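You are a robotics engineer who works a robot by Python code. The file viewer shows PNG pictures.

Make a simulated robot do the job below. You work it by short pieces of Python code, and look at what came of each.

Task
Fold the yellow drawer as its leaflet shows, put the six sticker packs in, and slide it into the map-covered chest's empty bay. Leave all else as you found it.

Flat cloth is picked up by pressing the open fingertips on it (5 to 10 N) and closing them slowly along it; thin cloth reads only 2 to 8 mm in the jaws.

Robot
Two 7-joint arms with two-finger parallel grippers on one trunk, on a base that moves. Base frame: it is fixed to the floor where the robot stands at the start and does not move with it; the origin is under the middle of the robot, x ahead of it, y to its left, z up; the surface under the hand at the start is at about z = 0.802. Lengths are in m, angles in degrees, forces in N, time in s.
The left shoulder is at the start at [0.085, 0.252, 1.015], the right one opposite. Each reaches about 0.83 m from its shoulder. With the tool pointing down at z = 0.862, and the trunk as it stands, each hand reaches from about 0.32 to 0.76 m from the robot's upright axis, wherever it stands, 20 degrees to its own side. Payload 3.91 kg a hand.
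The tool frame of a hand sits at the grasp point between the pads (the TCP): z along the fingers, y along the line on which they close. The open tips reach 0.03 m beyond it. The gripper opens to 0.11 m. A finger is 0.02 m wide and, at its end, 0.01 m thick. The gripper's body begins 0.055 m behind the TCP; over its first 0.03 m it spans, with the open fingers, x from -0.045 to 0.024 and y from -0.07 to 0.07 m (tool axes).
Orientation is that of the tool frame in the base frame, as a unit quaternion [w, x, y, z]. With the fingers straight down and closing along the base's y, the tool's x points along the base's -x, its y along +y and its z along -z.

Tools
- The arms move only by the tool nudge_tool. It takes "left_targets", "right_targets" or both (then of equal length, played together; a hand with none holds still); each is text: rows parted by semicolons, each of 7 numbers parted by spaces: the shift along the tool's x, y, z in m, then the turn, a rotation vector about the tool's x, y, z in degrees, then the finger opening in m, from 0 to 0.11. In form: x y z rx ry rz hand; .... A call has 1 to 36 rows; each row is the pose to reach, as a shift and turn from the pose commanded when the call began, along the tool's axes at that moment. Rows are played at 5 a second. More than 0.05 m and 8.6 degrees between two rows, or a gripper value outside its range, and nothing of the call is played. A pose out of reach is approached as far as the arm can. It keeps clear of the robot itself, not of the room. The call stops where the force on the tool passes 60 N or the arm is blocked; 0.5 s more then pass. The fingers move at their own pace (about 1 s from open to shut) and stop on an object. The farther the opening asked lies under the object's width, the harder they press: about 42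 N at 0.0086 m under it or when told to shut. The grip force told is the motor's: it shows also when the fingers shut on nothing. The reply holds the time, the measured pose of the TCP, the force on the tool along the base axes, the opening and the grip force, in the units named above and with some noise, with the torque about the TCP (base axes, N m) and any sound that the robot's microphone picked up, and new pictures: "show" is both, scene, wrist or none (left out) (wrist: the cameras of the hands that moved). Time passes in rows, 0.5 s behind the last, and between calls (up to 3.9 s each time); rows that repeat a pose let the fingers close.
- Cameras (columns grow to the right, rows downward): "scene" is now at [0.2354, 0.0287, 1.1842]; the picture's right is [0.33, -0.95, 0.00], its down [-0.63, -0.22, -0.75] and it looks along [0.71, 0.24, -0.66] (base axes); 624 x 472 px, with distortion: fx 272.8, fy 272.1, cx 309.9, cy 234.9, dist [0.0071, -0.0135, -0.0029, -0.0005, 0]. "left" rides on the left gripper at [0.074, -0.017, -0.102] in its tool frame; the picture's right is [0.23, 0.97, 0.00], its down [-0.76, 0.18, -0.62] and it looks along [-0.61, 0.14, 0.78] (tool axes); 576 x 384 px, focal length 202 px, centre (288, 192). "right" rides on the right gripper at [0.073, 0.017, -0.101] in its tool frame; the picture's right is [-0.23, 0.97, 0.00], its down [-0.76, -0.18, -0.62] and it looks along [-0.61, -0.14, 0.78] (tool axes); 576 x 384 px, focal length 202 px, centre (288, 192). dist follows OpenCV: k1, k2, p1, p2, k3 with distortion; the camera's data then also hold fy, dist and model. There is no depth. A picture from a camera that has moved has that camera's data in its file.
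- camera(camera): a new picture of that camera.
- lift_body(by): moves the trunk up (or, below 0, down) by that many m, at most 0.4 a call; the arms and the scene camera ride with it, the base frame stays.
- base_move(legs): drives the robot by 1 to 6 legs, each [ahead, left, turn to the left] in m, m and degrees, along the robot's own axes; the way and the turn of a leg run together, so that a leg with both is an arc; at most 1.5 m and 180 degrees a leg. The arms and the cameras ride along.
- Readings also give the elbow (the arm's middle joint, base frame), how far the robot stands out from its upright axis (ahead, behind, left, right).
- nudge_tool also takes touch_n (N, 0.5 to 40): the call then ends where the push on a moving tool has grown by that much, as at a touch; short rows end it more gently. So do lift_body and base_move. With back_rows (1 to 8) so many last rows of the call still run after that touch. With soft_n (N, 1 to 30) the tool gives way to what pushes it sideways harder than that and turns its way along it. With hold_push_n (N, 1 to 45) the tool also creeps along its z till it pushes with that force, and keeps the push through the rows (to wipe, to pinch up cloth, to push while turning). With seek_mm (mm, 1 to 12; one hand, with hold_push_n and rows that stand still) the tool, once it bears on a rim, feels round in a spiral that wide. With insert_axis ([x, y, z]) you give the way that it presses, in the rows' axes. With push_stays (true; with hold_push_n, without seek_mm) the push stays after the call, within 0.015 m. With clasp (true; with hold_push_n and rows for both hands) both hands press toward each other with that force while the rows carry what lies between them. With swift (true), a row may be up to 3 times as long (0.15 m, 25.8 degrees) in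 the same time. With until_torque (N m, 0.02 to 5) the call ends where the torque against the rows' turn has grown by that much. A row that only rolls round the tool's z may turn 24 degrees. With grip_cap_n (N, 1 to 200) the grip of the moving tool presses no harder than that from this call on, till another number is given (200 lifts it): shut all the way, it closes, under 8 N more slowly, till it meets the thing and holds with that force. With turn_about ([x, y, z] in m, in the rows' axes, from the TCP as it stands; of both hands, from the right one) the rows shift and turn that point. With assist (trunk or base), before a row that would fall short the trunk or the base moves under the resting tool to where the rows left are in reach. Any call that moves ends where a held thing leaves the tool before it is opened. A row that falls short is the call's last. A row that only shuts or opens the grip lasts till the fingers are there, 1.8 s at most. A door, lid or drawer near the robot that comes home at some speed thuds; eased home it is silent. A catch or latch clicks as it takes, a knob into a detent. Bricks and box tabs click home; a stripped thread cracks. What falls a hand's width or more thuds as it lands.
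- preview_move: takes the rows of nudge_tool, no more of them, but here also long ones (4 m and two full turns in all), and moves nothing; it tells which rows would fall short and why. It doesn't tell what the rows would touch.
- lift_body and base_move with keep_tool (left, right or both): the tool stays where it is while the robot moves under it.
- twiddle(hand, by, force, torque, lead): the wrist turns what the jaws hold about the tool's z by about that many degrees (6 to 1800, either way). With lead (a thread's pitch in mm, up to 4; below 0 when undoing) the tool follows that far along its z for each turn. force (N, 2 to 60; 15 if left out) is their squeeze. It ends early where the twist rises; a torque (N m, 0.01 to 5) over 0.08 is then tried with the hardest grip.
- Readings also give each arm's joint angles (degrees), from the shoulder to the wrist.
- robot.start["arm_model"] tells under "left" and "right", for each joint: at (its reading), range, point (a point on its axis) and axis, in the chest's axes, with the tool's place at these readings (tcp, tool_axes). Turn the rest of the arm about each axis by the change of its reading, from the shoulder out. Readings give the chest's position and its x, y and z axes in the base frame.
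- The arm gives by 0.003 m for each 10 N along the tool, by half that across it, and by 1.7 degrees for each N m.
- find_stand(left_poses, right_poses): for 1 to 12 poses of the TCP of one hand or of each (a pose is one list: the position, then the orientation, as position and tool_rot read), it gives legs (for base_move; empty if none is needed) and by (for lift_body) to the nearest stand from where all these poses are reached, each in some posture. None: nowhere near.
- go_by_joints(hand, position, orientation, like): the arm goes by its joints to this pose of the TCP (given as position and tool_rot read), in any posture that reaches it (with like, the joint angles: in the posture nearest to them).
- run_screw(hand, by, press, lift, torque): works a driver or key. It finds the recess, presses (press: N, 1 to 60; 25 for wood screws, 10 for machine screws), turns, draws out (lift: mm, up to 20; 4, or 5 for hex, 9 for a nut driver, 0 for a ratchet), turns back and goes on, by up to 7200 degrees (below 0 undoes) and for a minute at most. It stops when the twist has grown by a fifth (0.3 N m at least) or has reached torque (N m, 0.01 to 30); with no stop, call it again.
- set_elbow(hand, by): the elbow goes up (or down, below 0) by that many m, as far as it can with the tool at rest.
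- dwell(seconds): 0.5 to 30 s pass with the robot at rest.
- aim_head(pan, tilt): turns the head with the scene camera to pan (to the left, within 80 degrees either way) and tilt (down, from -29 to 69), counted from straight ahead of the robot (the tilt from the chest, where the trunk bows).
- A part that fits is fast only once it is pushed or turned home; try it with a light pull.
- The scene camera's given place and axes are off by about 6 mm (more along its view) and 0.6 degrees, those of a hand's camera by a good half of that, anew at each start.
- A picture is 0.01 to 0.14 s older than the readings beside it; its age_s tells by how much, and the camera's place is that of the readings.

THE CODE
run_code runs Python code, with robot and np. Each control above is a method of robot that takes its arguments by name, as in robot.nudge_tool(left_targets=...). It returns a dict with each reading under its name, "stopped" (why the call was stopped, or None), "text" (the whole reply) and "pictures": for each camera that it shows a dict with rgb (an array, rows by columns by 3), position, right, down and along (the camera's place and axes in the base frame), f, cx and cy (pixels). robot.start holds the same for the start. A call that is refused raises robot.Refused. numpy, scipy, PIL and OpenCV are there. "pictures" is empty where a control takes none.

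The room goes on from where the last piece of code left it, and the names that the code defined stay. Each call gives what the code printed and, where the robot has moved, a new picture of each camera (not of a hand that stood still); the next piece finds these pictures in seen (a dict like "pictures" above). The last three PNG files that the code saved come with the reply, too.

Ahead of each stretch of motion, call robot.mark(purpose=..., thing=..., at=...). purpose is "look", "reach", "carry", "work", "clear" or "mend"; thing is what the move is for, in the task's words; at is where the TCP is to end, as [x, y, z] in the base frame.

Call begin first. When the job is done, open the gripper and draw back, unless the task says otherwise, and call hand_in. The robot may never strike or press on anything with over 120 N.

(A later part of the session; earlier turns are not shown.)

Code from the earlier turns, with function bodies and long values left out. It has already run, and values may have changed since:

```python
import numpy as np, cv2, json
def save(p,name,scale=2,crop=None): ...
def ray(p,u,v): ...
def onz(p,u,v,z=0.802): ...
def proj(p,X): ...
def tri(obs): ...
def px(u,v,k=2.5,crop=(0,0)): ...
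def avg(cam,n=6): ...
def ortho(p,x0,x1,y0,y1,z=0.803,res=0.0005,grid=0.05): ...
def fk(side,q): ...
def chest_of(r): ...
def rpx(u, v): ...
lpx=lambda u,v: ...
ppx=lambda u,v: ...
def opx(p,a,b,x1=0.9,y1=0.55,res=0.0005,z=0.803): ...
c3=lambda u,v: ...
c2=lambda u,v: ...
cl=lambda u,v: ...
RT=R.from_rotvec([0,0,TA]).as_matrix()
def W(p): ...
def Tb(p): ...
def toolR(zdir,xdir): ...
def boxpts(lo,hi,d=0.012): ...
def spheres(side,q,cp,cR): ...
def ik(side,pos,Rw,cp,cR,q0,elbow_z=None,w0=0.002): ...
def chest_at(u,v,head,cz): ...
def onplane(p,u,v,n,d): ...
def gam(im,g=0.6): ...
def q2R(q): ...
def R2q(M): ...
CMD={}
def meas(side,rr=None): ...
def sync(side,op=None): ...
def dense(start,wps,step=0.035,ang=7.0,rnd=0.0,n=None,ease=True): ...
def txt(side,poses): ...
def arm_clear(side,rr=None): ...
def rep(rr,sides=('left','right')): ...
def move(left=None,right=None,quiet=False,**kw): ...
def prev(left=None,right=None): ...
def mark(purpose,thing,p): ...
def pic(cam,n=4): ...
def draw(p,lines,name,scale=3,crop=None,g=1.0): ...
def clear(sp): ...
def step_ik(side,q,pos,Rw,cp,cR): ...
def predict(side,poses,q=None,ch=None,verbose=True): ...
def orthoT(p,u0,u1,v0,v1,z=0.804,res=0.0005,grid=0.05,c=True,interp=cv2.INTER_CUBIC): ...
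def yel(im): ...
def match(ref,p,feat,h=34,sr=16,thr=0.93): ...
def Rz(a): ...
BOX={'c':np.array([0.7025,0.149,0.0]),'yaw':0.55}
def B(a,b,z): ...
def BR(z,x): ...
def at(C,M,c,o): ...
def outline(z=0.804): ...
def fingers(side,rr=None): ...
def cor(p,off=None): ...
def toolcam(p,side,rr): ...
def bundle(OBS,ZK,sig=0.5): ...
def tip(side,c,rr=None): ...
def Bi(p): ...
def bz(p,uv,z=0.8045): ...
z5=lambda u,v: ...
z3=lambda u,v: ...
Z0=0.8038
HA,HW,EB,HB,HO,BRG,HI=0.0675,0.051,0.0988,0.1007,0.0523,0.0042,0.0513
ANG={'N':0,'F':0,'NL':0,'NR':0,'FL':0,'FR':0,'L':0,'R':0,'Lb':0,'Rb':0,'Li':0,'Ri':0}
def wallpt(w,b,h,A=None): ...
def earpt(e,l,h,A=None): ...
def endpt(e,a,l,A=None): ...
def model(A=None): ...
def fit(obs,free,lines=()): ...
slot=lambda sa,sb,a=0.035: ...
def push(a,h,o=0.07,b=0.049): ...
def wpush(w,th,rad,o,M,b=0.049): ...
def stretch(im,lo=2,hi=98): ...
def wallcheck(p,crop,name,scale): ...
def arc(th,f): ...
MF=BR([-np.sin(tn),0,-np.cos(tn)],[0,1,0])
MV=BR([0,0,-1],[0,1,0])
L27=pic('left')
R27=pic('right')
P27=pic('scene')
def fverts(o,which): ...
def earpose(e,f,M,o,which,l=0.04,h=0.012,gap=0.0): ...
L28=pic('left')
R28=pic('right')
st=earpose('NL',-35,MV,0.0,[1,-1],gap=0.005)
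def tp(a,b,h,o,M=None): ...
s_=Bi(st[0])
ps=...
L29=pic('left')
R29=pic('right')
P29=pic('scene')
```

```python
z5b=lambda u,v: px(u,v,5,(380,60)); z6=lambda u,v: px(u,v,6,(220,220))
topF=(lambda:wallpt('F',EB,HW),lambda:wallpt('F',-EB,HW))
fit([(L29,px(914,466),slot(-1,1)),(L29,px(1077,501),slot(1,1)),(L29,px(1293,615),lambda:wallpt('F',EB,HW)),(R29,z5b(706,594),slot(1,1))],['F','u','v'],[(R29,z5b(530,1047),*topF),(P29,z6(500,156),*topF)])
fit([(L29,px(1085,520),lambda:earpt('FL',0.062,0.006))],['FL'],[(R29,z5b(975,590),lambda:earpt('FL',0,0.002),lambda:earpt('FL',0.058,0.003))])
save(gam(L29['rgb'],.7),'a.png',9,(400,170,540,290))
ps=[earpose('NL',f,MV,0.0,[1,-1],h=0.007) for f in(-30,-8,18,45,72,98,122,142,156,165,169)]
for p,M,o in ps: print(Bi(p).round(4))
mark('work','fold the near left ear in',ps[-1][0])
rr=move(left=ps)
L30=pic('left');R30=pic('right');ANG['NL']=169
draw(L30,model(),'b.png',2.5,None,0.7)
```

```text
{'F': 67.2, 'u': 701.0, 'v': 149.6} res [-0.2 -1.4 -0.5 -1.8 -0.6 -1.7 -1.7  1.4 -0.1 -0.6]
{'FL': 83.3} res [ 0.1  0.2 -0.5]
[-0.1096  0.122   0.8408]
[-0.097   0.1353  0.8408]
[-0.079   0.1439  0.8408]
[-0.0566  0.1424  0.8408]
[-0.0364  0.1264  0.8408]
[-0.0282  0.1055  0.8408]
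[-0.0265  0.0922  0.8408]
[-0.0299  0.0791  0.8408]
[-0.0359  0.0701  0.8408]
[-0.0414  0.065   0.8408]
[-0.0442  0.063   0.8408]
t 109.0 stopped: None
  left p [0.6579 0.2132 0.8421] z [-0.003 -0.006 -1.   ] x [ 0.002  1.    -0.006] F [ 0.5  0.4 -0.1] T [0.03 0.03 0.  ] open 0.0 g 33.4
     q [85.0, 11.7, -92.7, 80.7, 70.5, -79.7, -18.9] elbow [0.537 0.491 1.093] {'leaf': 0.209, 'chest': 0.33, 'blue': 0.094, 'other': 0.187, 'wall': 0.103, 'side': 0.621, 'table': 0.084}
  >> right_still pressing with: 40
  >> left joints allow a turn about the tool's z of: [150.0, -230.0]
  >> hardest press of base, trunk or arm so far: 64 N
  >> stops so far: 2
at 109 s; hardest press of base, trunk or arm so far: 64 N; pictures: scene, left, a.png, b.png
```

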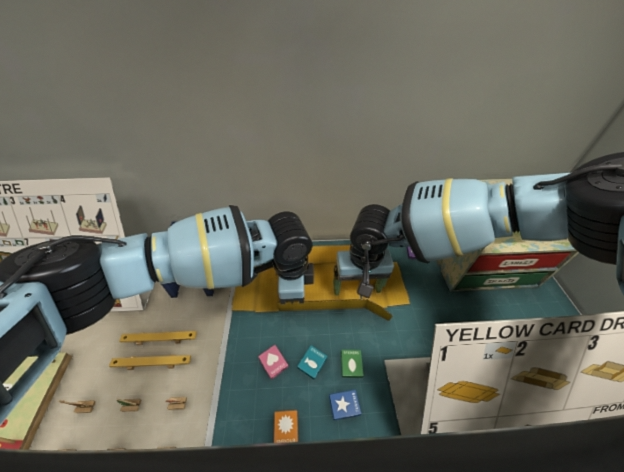

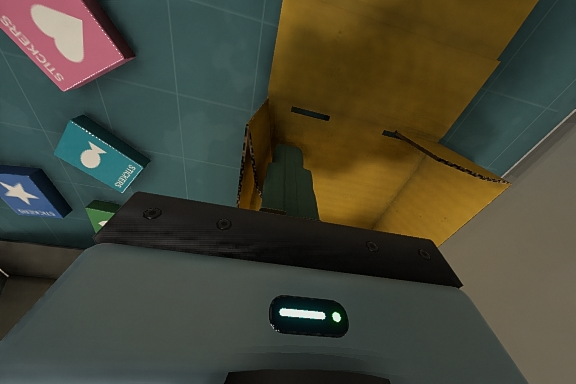

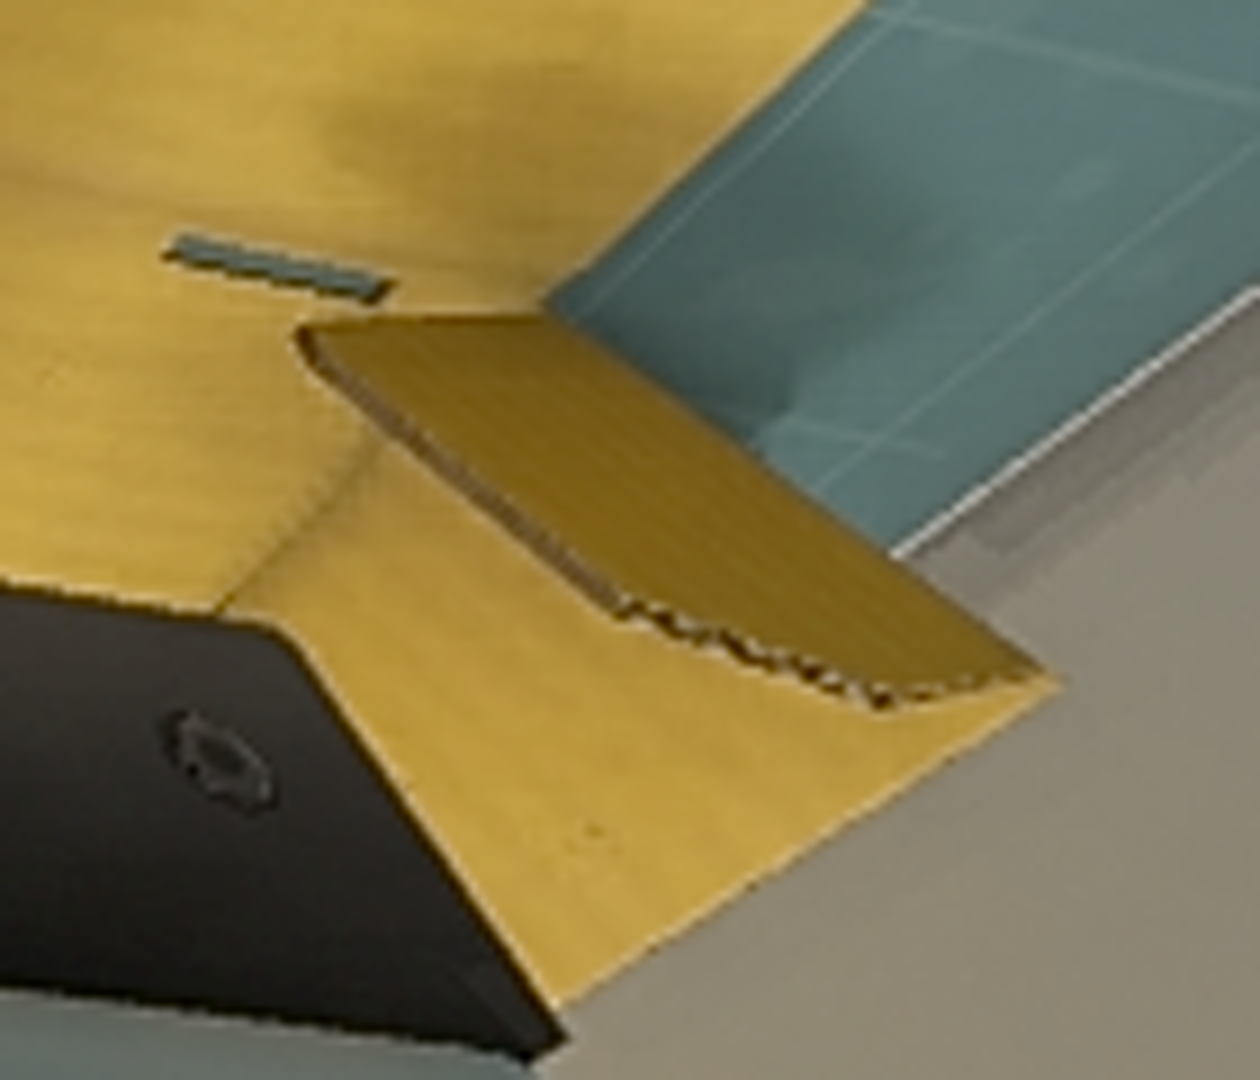

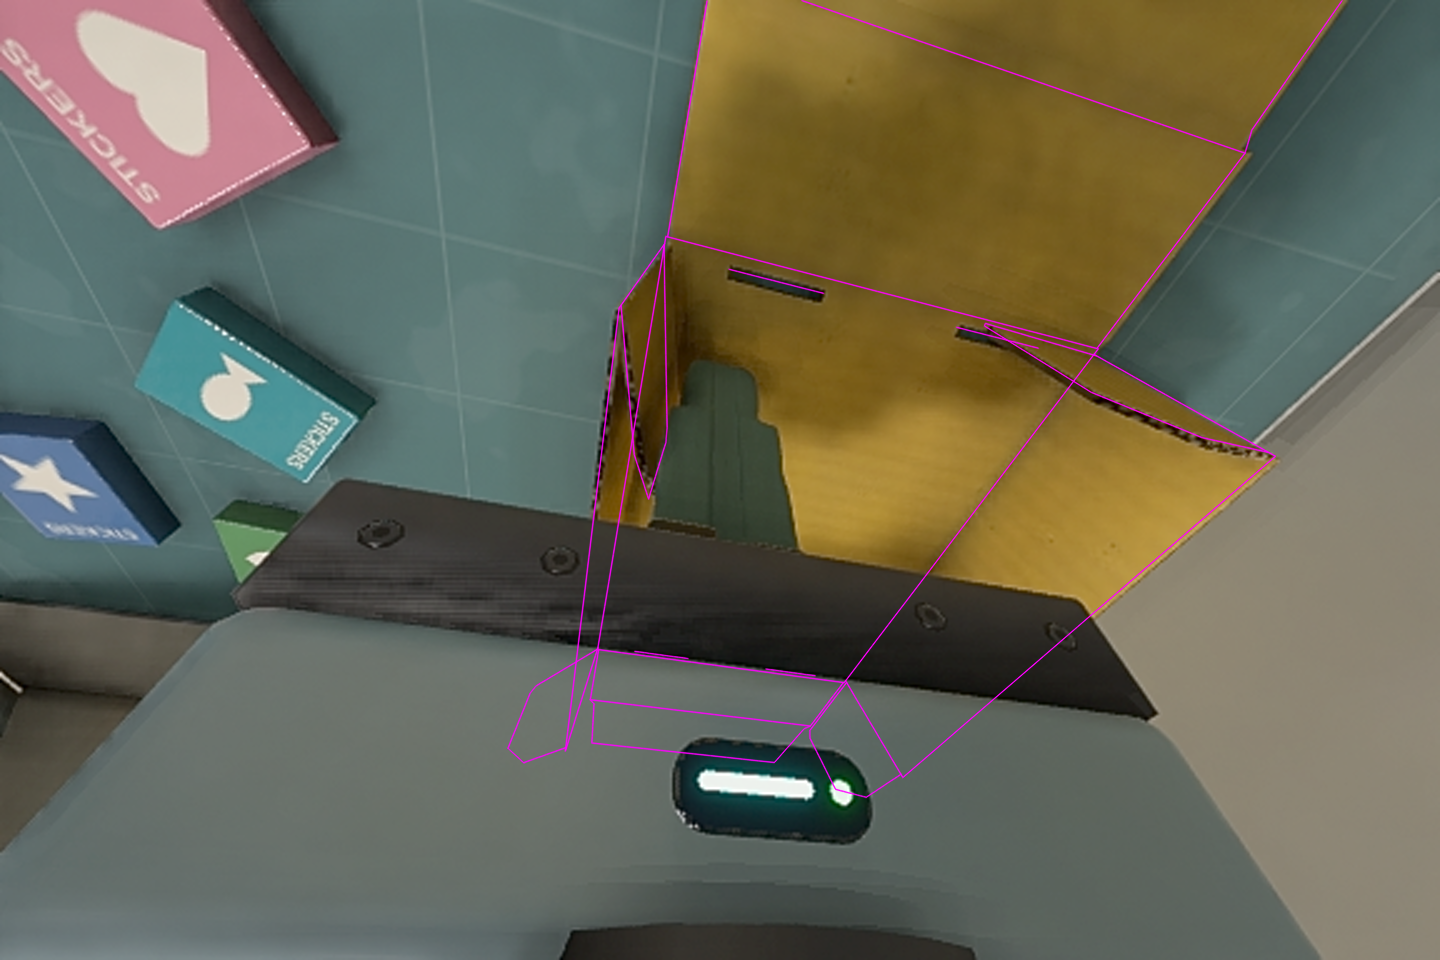

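```python
ANG['NL']=86
ps=[tp(a,b,h,o) for a,b,h,o in[(-0.034,0.072,0.007,0),(-0.022,0.086,0.007,0),(-0.008,0.090,0.007,0),(0.006,0.080,0.009,0),(0.016,0.068,0.028,0.0),(0.030,0.066,0.052,0.03),(0.052,0.068,0.060,0.06),(0.066,0.069,0.054,0.062),(0.0675,0.069,0.034,0.058),(0.068,0.069,0.016,0.04),(0.068,0.069,0.007,0.016),(0.068,0.069,0.004,0.009)]]
predict('left',ps)
# right arm check for the ear sweeps
MRv=BR([0,0,-1],[-1,0,0])
pr=[tp(-0.02,-0.09,0.062,0.05,MRv),tp(-0.07,-0.11,0.062,0.0,MRv)]+[earpose('NR',f,MRv,0.0,[1,-1],h=0.007) for f in(-35,-8,18,45,72,98,122,142,156,165,169)]
predict('right',pr);print(pr[2][0])
mark('reach','far long wall, to hold the drawer by it',ps[-1][0])
rr=move(left=ps)
L31=pic('left');R31=pic('right');ANG['F']=88
draw(L31,model(),'a.png',2.5,None,0.7);draw(R31,model(),'b.png',5,(380,60,576,300),0.7)
```

```text
pred left [ 87.  -3. -90.  41.  76. -76. -45.] elbow [0.539 0.407 1.108] err 0.0001 {'leaf': 0.222, 'chest': 0.331, 'blue': 0.062, 'other': 0.181, 'wall': -0.009, 'side': 0.623, 'table': 0.081}
pred right [ 106.   21. -123.   93.  -92.   57. -108.] elbow [ 0.545 -0.148  1.198] err 0.0001 {'leaf': 0.027, 'chest': 0.072, 'blue': 0.235, 'other': 0.39, 'wall': 0.109, 'side': 0.179, 'table': 0.084}
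[0.5908 0.0304 0.8408]
t 111.9 stopped: None
  left p [0.7698 0.2183 0.8378] z [-0.006 -0.003 -1.   ] x [ 0.002  1.    -0.003] F [-1.2  0.4  0.5] T [-0.02  0.    0.  ] open 0.0091 g 0.1
     q [86.1, -2.8, -86.9, 39.9, 74.1, -77.2, -46.1] elbow [0.542 0.408 1.104] {'leaf': 0.265, 'chest': 0.335, 'blue': 0.081, 'other': 0.213, 'wall': -0.01, 'side': 0.627, 'table': 0.08}
  >> right_still pressing with: 40
  >> left joints allow a turn about the tool's z of: [120.0, -220.0]
  >> hardest press of base, trunk or arm so far: 64 N
  >> stops so far: 2
at 112 s; hardest press of base, trunk or arm so far: 64 N; pictures: scene, left, a.png, b.png
```

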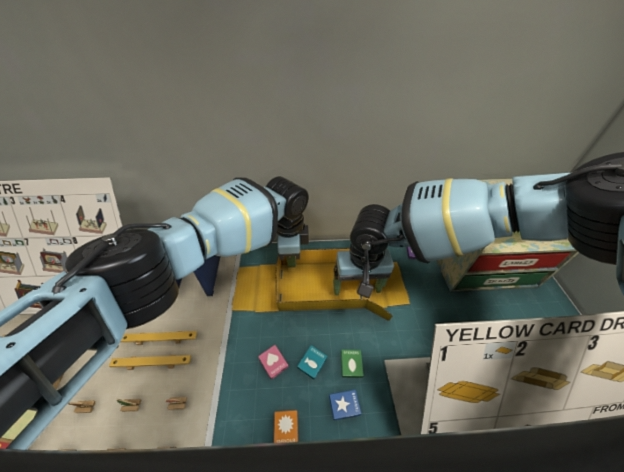

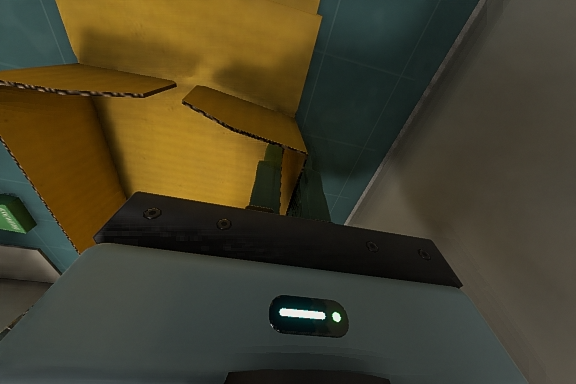

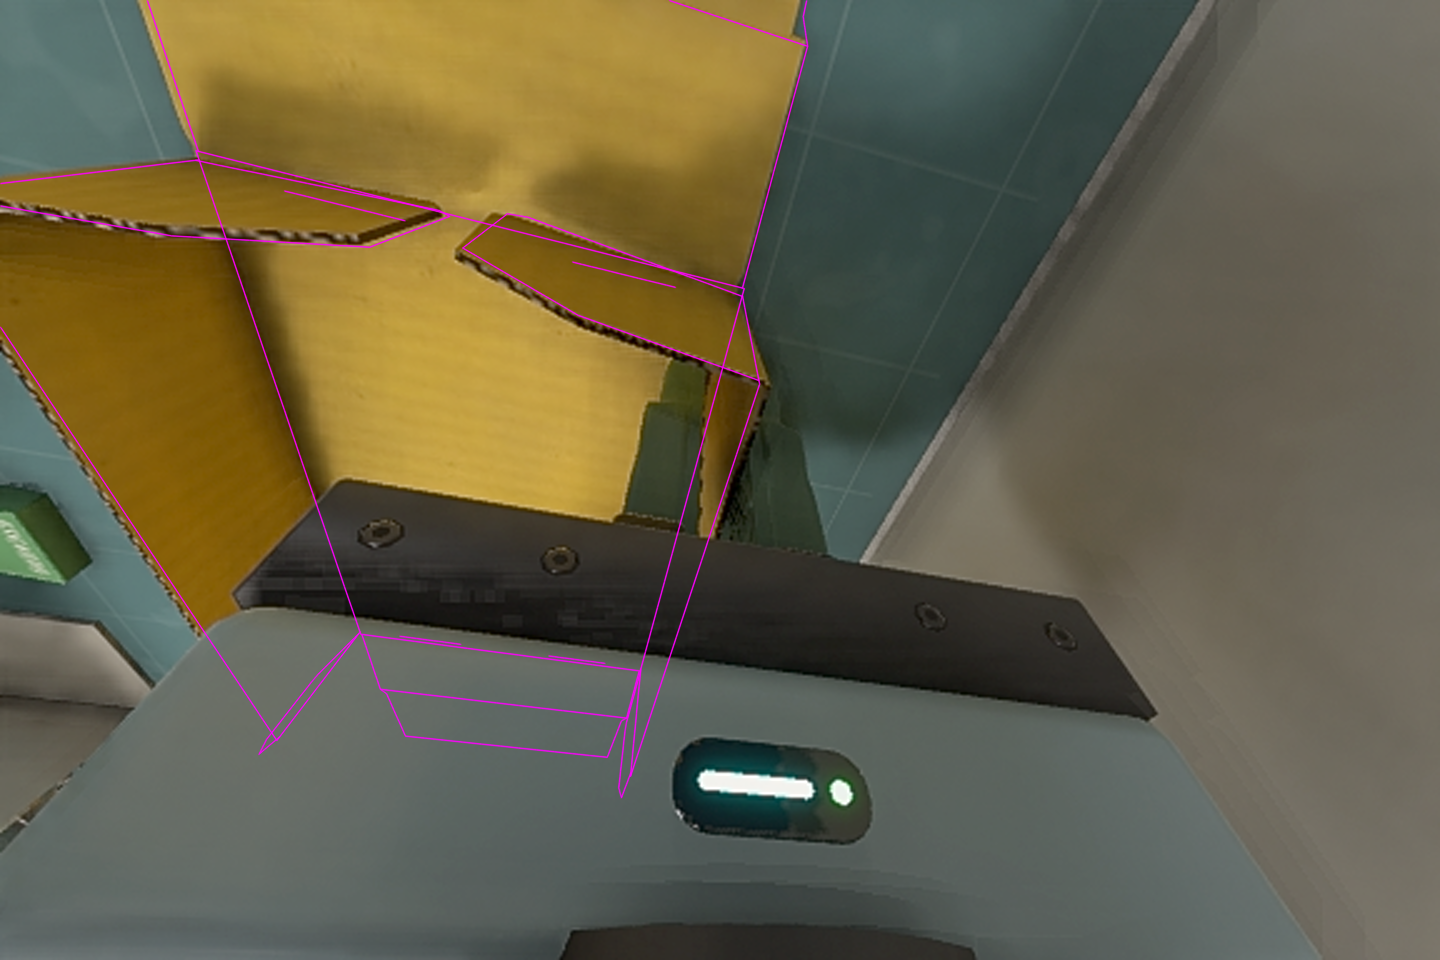

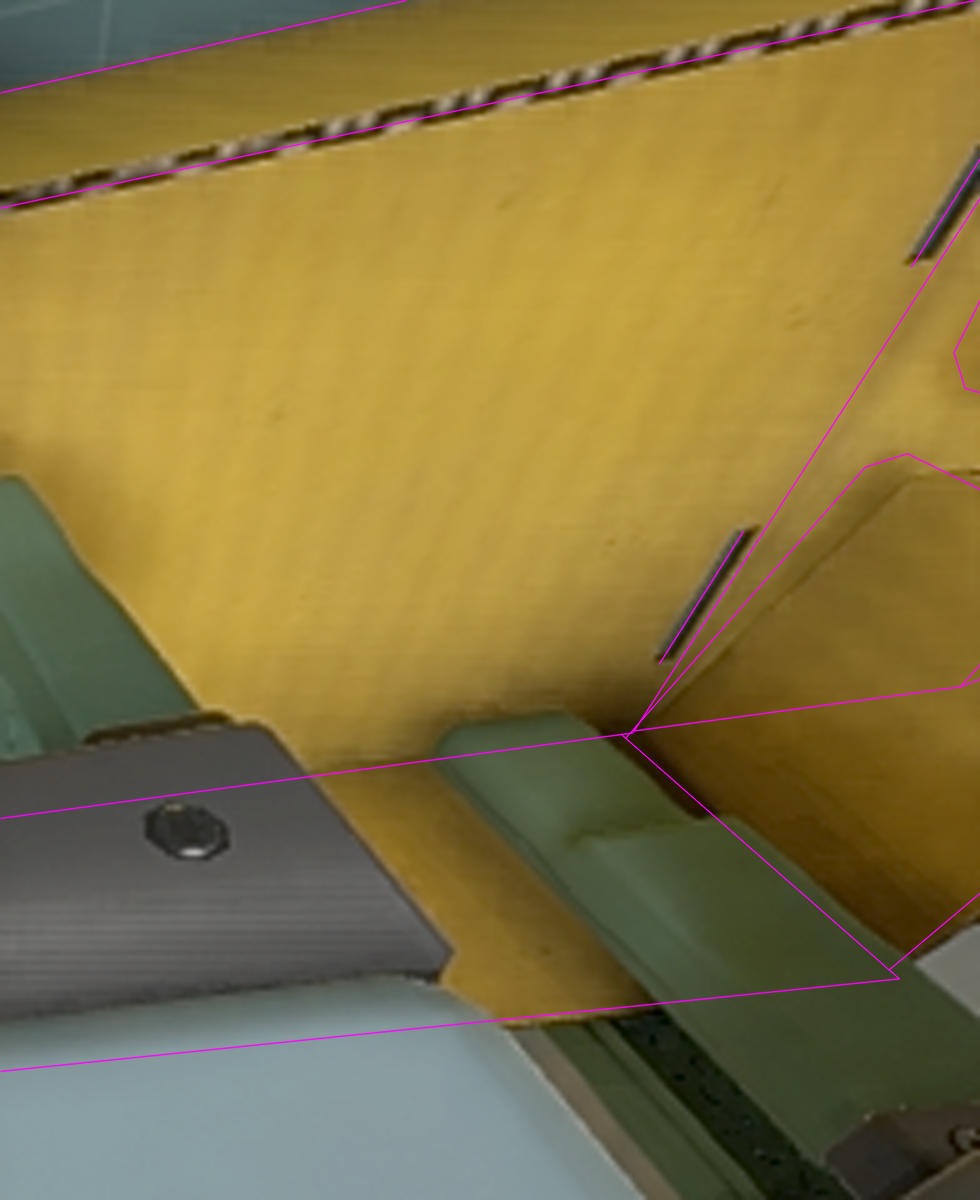

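```python
mark('work','hold the yellow drawer by its far wall',tp(0.0675,0.069,0.0007,0)[0])
g=tp(0.0675,0.069,0.0015,0.009)
rr=move(left=[g,g,g,g,(g[0],g[1],0.0),(g[0],g[1],0.0),(g[0],g[1],0.0)],hold_push_n=20,push_stays=True)
print(Bi(meas('left')[0]));rep(rr,['right'])
for ez in(1.22,1.24):
    cp,cR=chest_of(rr);q,e=ik('right',W(meas('right')[0]),RT@meas('right')[1],cp,cR,np.array(rr['right_joint angles']),ez);print(q.round());predict('right',pr,q=q)
```

```text
t 113.7 stopped: None
  left p [0.7671 0.2194 0.8335] z [-0.007 -0.004 -1.   ] x [ 0.005  1.    -0.004] F [-7.   3.4 18.6] T [ 0.04  0.24 -0.05] open 0.0012 g 41.7
     q [85.7, -3.3, -86.7, 38.8, 73.8, -77.0, -46.9] elbow [0.539 0.405 1.103] {'leaf': 0.263, 'chest': 0.335, 'blue': 0.08, 'other': 0.214, 'wall': -0.009, 'side': 0.627, 'table': 0.077}
  >> left_mean force: [-4.73, 2.95, 20.22]
  >> left_still pressing with: 20
  >> right_mean force: [1.49, -5.09, 40.58]
  >> right_still pressing with: 40
  >> left joints allow a turn about the tool's z of: [120.0, -220.0]
  >> hardest press of base, trunk or arm so far: 64 N
  >> stops so far: 2
[0.0657 0.0701 0.8335]
t 113.7 stopped: None
  right p [0.6803 0.0615 0.8321] z [ 0.012 -0.    -1.   ] x [-1.    -0.016 -0.012] F [ 1.6 -4.6 39.8] T [-0.09  0.11  0.2 ] open 0.0903 g 0.0
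     q [104.1, 23.2, -121.8, 86.9, -91.2, 56.9, -116.2] elbow [ 0.542 -0.157  1.191] {'leaf': 0.07, 'chest': 0.092, 'blue': 0.261, 'other': 0.415, 'wall': 0.11, 'side': 0.239, 'table': 0.076}
  >> left_mean force: [-4.73, 2.95, 20.22]
  >> left_still pressing with: 20
  >> right_mean force: [1.49, -5.09, 40.58]
  >> right_still pressing with: 40
  >> left joints allow a turn about the tool's z of: [120.0, -220.0]
  >> hardest press of base, trunk or arm so far: 64 N
  >> stops so far: 2
[ 110.   18. -133.   87.  -83.   49. -117.]
pred right [ 113.   16. -133.   92.  -84.   48. -108.] elbow [ 0.55  -0.122  1.233] err 0.0001 {'leaf': 0.035, 'chest': 0.081, 'blue': 0.235, 'other': 0.39, 'wall': 0.109, 'side': 0.209, 'table': 0.084}
[ 114.   15. -140.   87.  -76.   43. -118.]
pred right [ 116.   12. -140.   92.  -78.   42. -109.] elbow [ 0.553 -0.102  1.253] err 0.0001 {'leaf': 0.04, 'chest': 0.089, 'blue': 0.235, 'other': 0.39, 'wall': 0.109, 'side': 0.234, 'table': 0.084}
at 114 s; hardest press of base, trunk or arm so far: 64 N; pictures: scene, left
```

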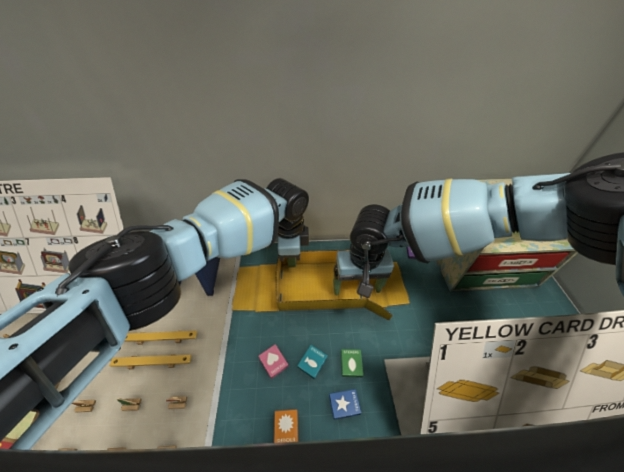

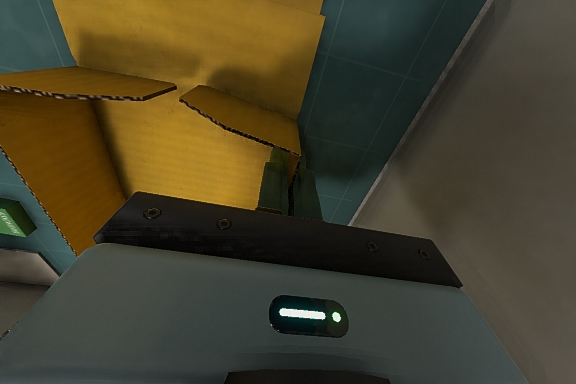

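```python
ANG['F']=90
sync('right',0.09);p,M,o=CMD['right']
MRt=BR([-np.sin(np.radians(8)),0,-np.cos(np.radians(8))],[-1,0,0])
st=earpose('NR',-33,MRt,0.0,[1,-1],h=0.008,gap=0.006)
mark('reach','near right ear of the yellow drawer',st[0])
rr=move(right=[(p+np.array(d),M,o) for d,o in[((0,0,0.008),.09),((0,0,0.028),.09),((0,-0.004,0.052),.06),((-0.006,-0.012,0.070),.02),((-0.012,-0.016,0.074),0.0)]])
sync('right',0.0);rep(rr,['left'])
R32=pic('right');L32=pic('left');P32=pic('scene')
draw(R32,model(),'a.png',2.5,None,0.7);draw(P32,model(),'c.png',6,(220,220,430,340))
```

```text
t 115.2 stopped: None
  right p [0.6645 0.0446 0.892 ] z [ 0.008 -0.    -1.   ] x [-1.    -0.008 -0.008] F [0.7 0.6 0.1] T [ 0.02 -0.02  0.03] open 0.0 g 31.9
     q [111.1, 29.4, -120.3, 97.5, -90.0, 61.5, -113.5] elbow [ 0.53  -0.193  1.225] {'leaf': 0.085, 'chest': 0.107, 'blue': 0.282, 'other': 0.435, 'wall': 0.126, 'side': 0.206, 'table': 0.135}
  >> left_still pressing with: 20
  >> right joints allow a turn about the tool's z of: [290.0, -50.0]
  >> hardest press of base, trunk or arm so far: 64 N
  >> stops so far: 2
t 115.2 stopped: None
  left p [0.7692 0.2187 0.8339] z [-0.01  -0.004 -1.   ] x [ 0.005  1.    -0.004] F [-8.7  4.9 19.3] T [-0.02  0.33 -0.08] open 0.0012 g 42.3
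     q [85.7, -3.3, -86.6, 38.8, 73.9, -77.2, -46.9] elbow [0.539 0.405 1.102] {'leaf': 0.264, 'chest': 0.335, 'blue': 0.08, 'other': 0.214, 'wall': -0.01, 'side': 0.627, 'table': 0.076}
  >> left_still pressing with: 20
  >> right joints allow a turn about the tool's z of: [290.0, -50.0]
  >> hardest press of base, trunk or arm so far: 64 N
  >> stops so far: 2
at 115 s; hardest press of base, trunk or arm so far: 64 N; pictures: scene, right, a.png, c.png
```

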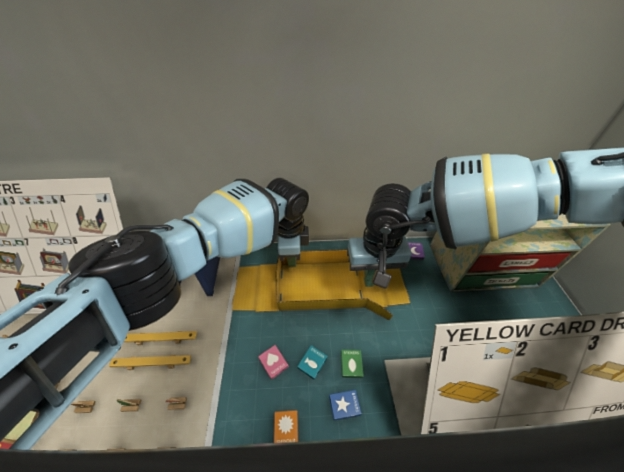

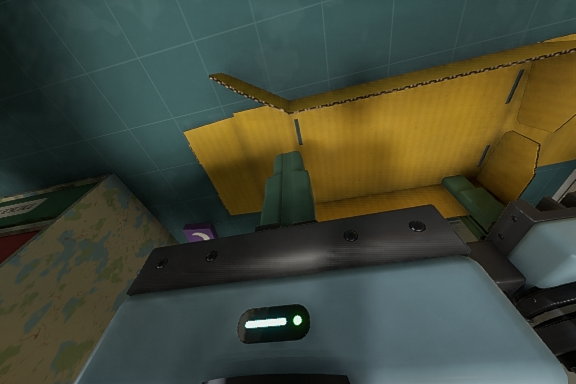

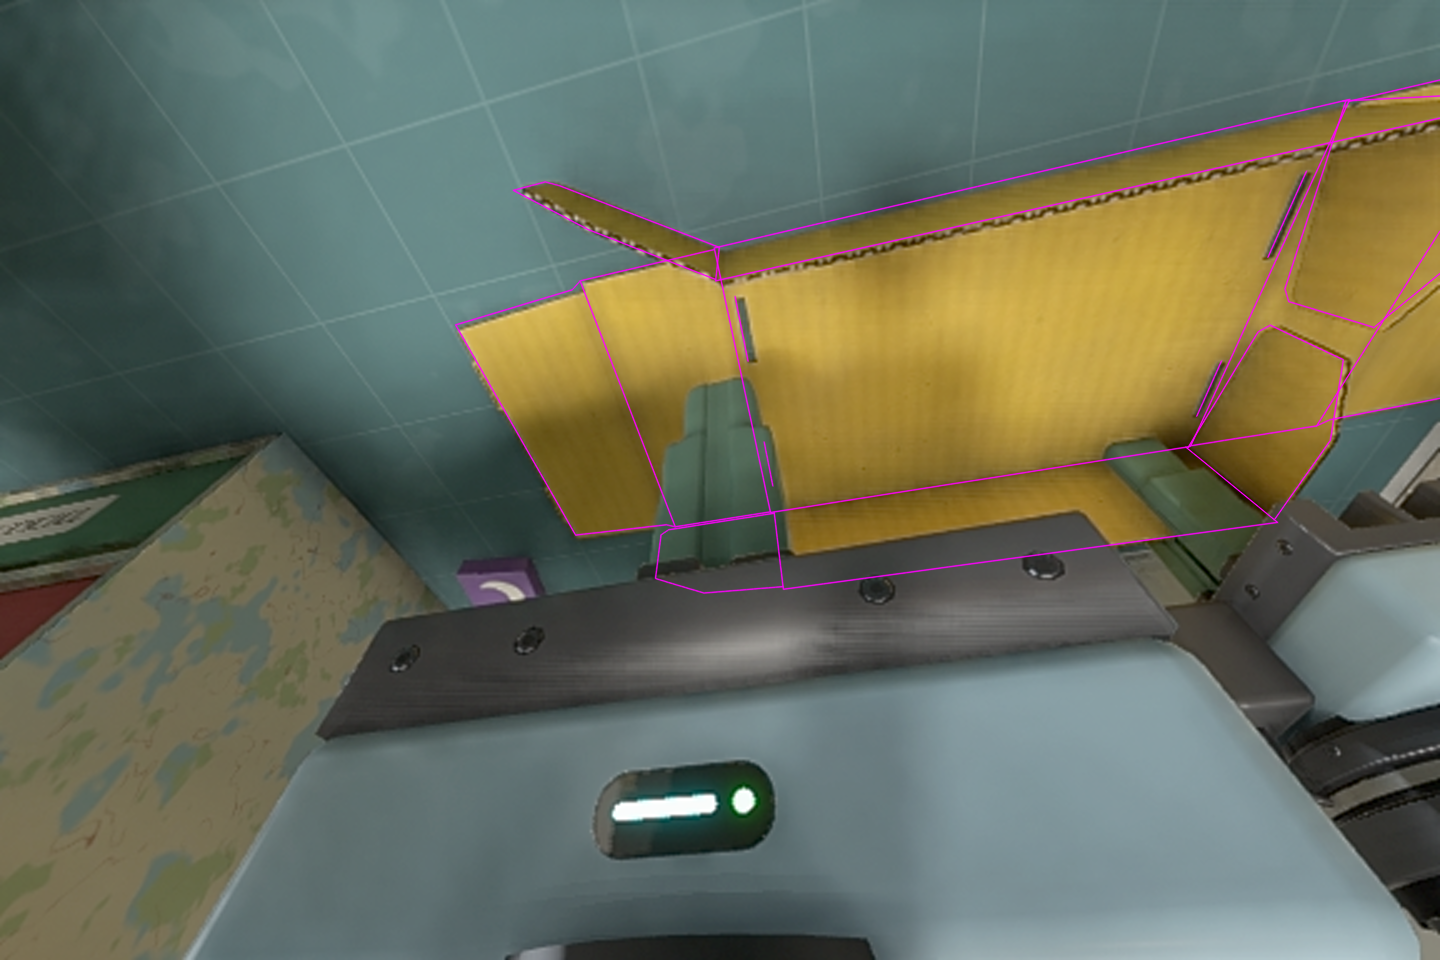

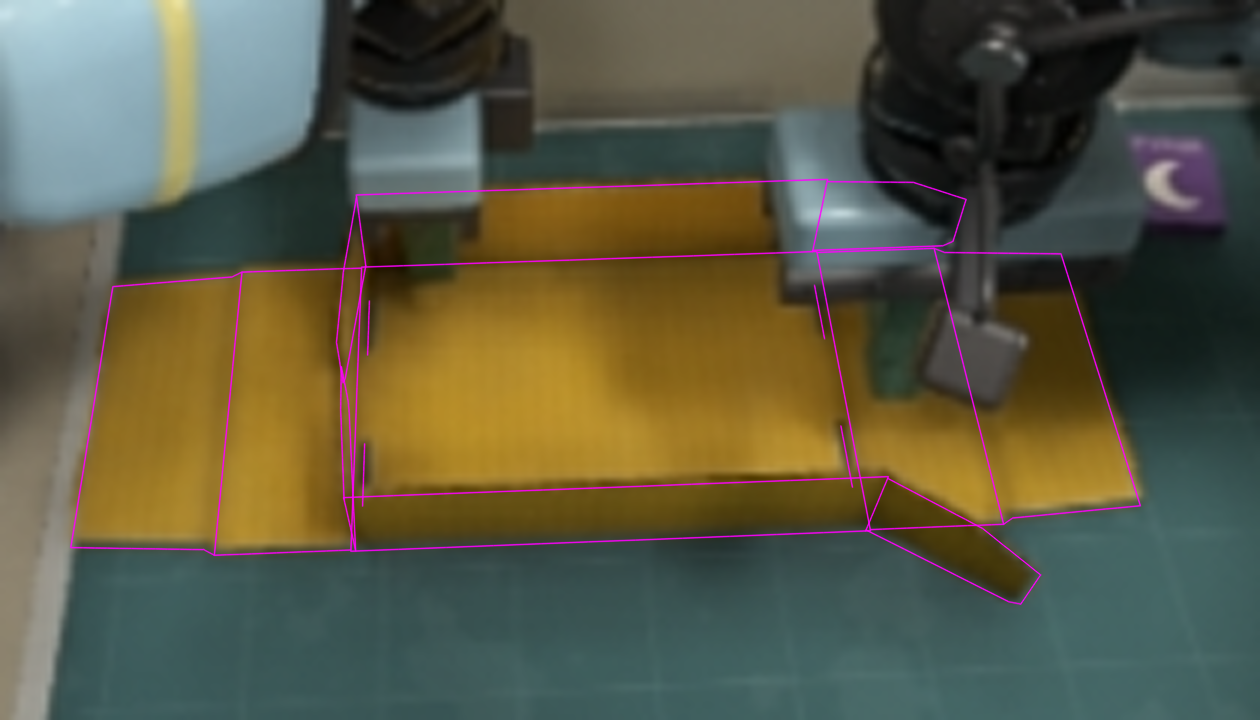

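```python
BOX['c'][0]+=0.0008;ANG['NR']=-33
def Mtilt(d): return BR([-np.sin(np.radians(d)),0,-np.cos(np.radians(d))],[-1,0,0])
st=earpose('NR',-33,Mtilt(8),0.0,[1,-1],h=0.008,gap=0.006);s_=Bi(st[0]+st[1]@np.array([0,0,0.03]));print(s_)
ps=[tp(-0.07,-0.110,0.060,0,Mtilt(4)),tp(s_[0]+0.008,s_[1],0.058,0,Mtilt(8)),tp(s_[0],s_[1],0.042,0,Mtilt(8)),tp(s_[0],s_[1],0.02,0,Mtilt(8)),st]
ps+=[earpose('NR',f,Mtilt(t),0.0,[1,-1],h=0.007) for f,t in[(-10,7),(16,5),(44,3),(72,1),(98,0),(122,0),(142,0),(156,0),(165,0),(168,0)]]
_,_,mn=predict('right',ps);prev(right=ps)
if mn['leaf']>0.03:
    mark('work','fold the near right ear in',ps[-1][0])
    rr=move(right=ps)
    R33=pic('right');ANG['NR']=168;draw(R33,model(),'a.png',2.5,None,0.7)
```

```text
[-0.1176 -0.1154  0.8118]
pred right [ 105.   22. -121.   92.  -93.   58. -108.] elbow [ 0.544 -0.151  1.194] err 0.0001 {'leaf': 0.039, 'chest': 0.066, 'blue': 0.235, 'other': 0.391, 'wall': 0.114, 'side': 0.181, 'table': 0.082}
every row is in reach
t 119.2 stopped: None
  right p [0.6545 0.0853 0.8359] z [-0.006 -0.002 -1.   ] x [-1.     0.     0.006] F [ 0.2 -0.4  0.7] T [-0.01  0.    0.01] open 0.0 g 31.2
     q [104.3, 21.5, -121.3, 91.1, -92.6, 58.1, -109.2] elbow [ 0.546 -0.149  1.191] {'leaf': 0.07, 'chest': 0.112, 'blue': 0.236, 'other': 0.392, 'wall': 0.133, 'side': 0.248, 'table': 0.078}
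  >> left_still pressing with: 20
  >> right joints allow a turn about the tool's z of: [280.0, -60.0]
  >> hardest press of base, trunk or arm so far: 64 N
  >> stops so far: 2
at 119 s; hardest press of base, trunk or arm so far: 64 N; pictures: scene, right, a.png
```

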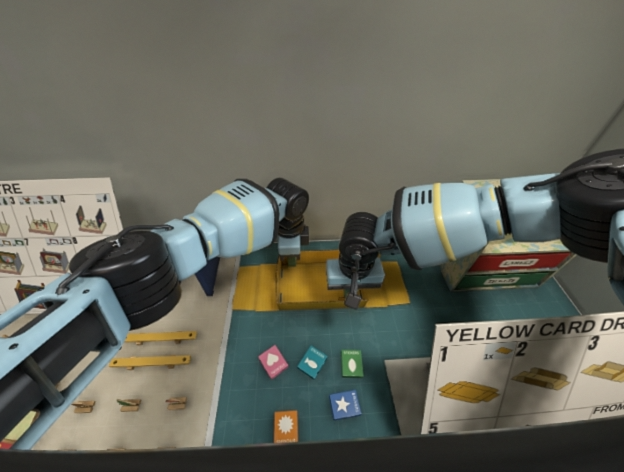

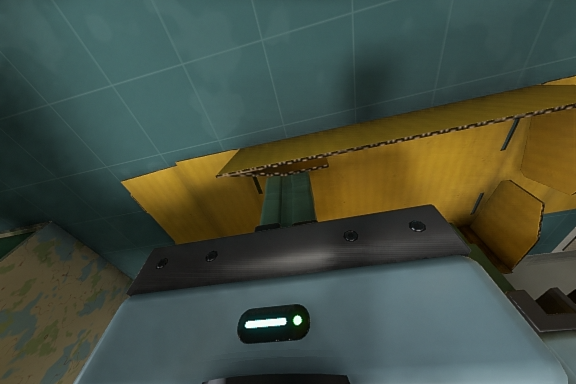

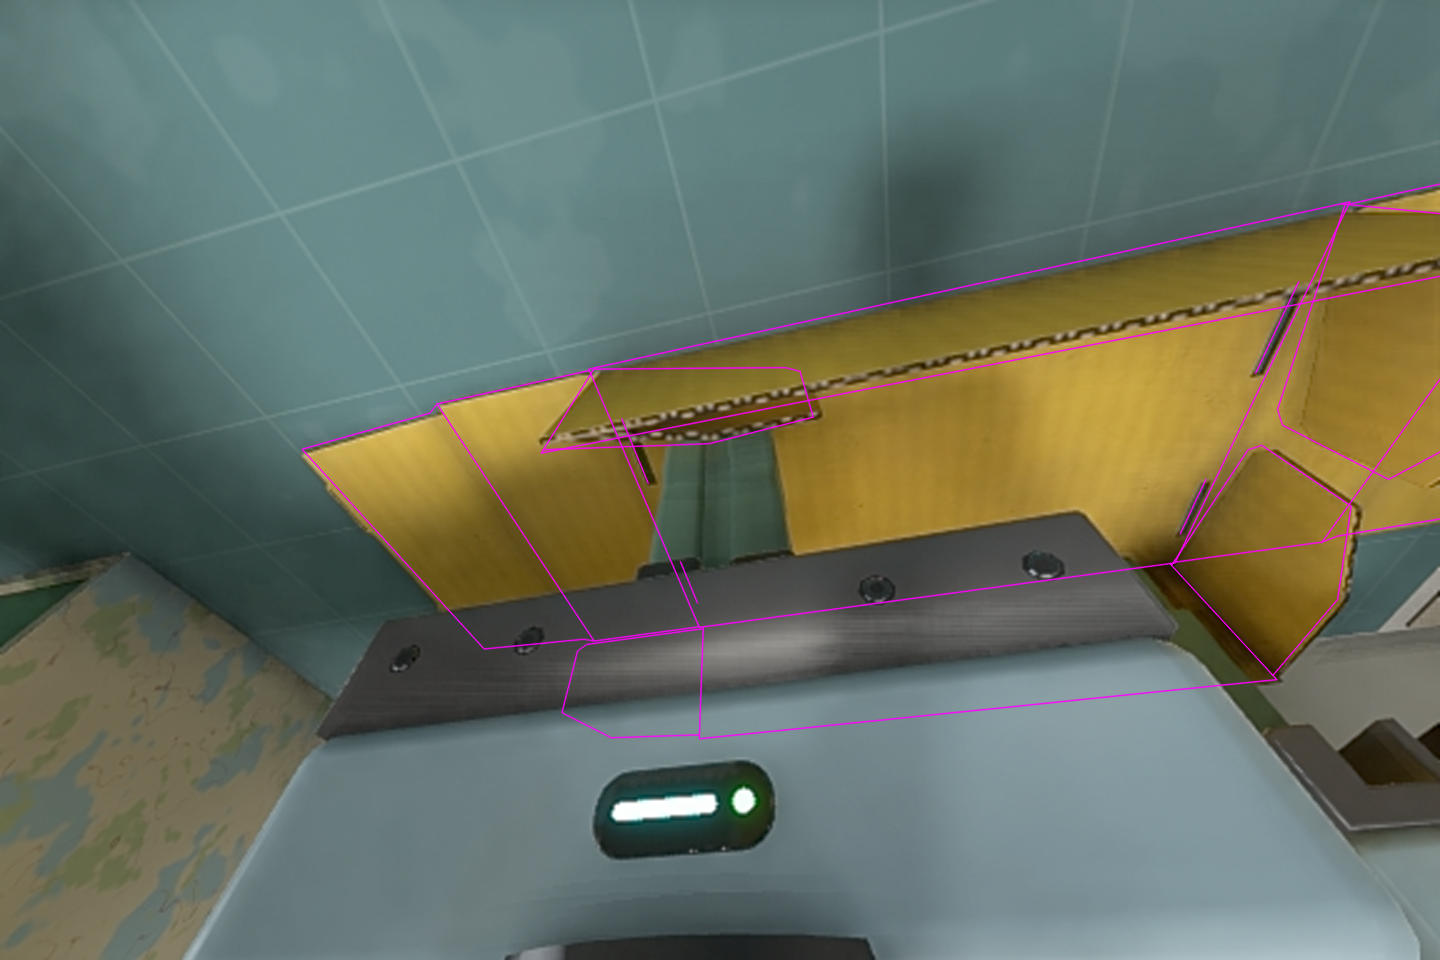

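```python
sync('right',0.0);ANG['N']=82;ANG['NR']=86;HAold=HA
ps=[earpose('NR',f,MRv,0.0,[1,-1],h=0.006) for f in(152,128,102,76)]
ps+=[tp(a,b,h,0,MRv) for a,b,h in[(-0.015,-0.138,0.022),(0.015,-0.139,0.046),(0.045,-0.139,0.060),(0.076,-0.139,0.059),(0.085,-0.139,0.044),(0.085,-0.139,0.022),(0.083,-0.139,0.009)]]
ps+=[earpose('FR',f,MRv,0.0,[1,-1],h=0.008) for f in(10,34,58,82,105,126,144,157,165,169)]
for p,M,o in ps[-10:]: print(Bi(p).round(4))
predict('right',ps);prev(right=ps)
mark('work','fold the far right ear in',ps[-1][0])
rr=move(right=ps);print(Bi(meas('right')[0]),Bi(CMD['right'][0]));rep(rr,['left'])
R34=pic('right');P34=pic('scene');ANG['FR']=168;draw(R34,model(),'a.png',2.5,None,0.7)
```

```text
[ 0.0736 -0.1405  0.8418]
[ 0.0606 -0.1424  0.8418]
[ 0.0447 -0.1378  0.8418]
[ 0.0307 -0.1241  0.8418]
[ 0.0235 -0.1083  0.8418]
[ 0.0229 -0.0922  0.8418]
[ 0.0286 -0.0776  0.8418]
[ 0.0367 -0.0684  0.8418]
[ 0.0431 -0.0639  0.8418]
[ 0.0466 -0.0621  0.8418]
pred right [ 101.   14. -117.   65.  -82.   62. -129.] elbow [ 0.553 -0.105  1.174] err 0.0001 {'leaf': 0.052, 'chest': 0.06, 'blue': 0.235, 'other': 0.389, 'wall': 0.004, 'side': 0.2, 'table': 0.083}
every row is in reach
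t 124.0 stopped: None
  right p [0.7478 0.0874 0.8414] z [-0.002  0.    -1.   ] x [-1.     0.008  0.002] F [ 0.2 -0.5 -0.1] T [-0.01 -0.02 -0.04] open 0.0 g 30.5
     q [100.6, 13.7, -116.8, 65.0, -82.9, 62.1, -128.8] elbow [ 0.553 -0.104  1.171] {'leaf': 0.057, 'chest': 0.12, 'blue': 0.233, 'other': 0.387, 'wall': 0.042, 'side': 0.294, 'table': 0.085}
  >> left_still pressing with: 20
  >> right joints allow a turn about the tool's z of: [310.0, -40.0]
  >> hardest press of base, trunk or arm so far: 64 N
  >> stops so far: 2
[ 0.0464 -0.0619  0.8414] [ 0.0466 -0.0621  0.8418]
t 124.0 stopped: None
  left p [0.7702 0.2169 0.834 ] z [-0.01  -0.004 -1.   ] x [ 0.008  1.    -0.004] F [-5.   3.5 18.7] T [ 0.06  0.21 -0.13] open 0.0012 g 42.2
     q [85.6, -3.6, -86.6, 38.1, 73.8, -76.9, -47.4] elbow [0.54  0.399 1.103] {'leaf': 0.263, 'chest': 0.335, 'blue': 0.08, 'other': 0.214, 'wall': -0.011, 'side': 0.627, 'table': 0.076}
  >> left_still pressing with: 20
  >> right joints allow a turn about the tool's z of: [310.0, -40.0]
  >> hardest press of base, trunk or arm so far: 64 N
  >> stops so far: 2
at 124 s; hardest press of base, trunk or arm so far: 64 N; pictures: scene, right, a.png
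```

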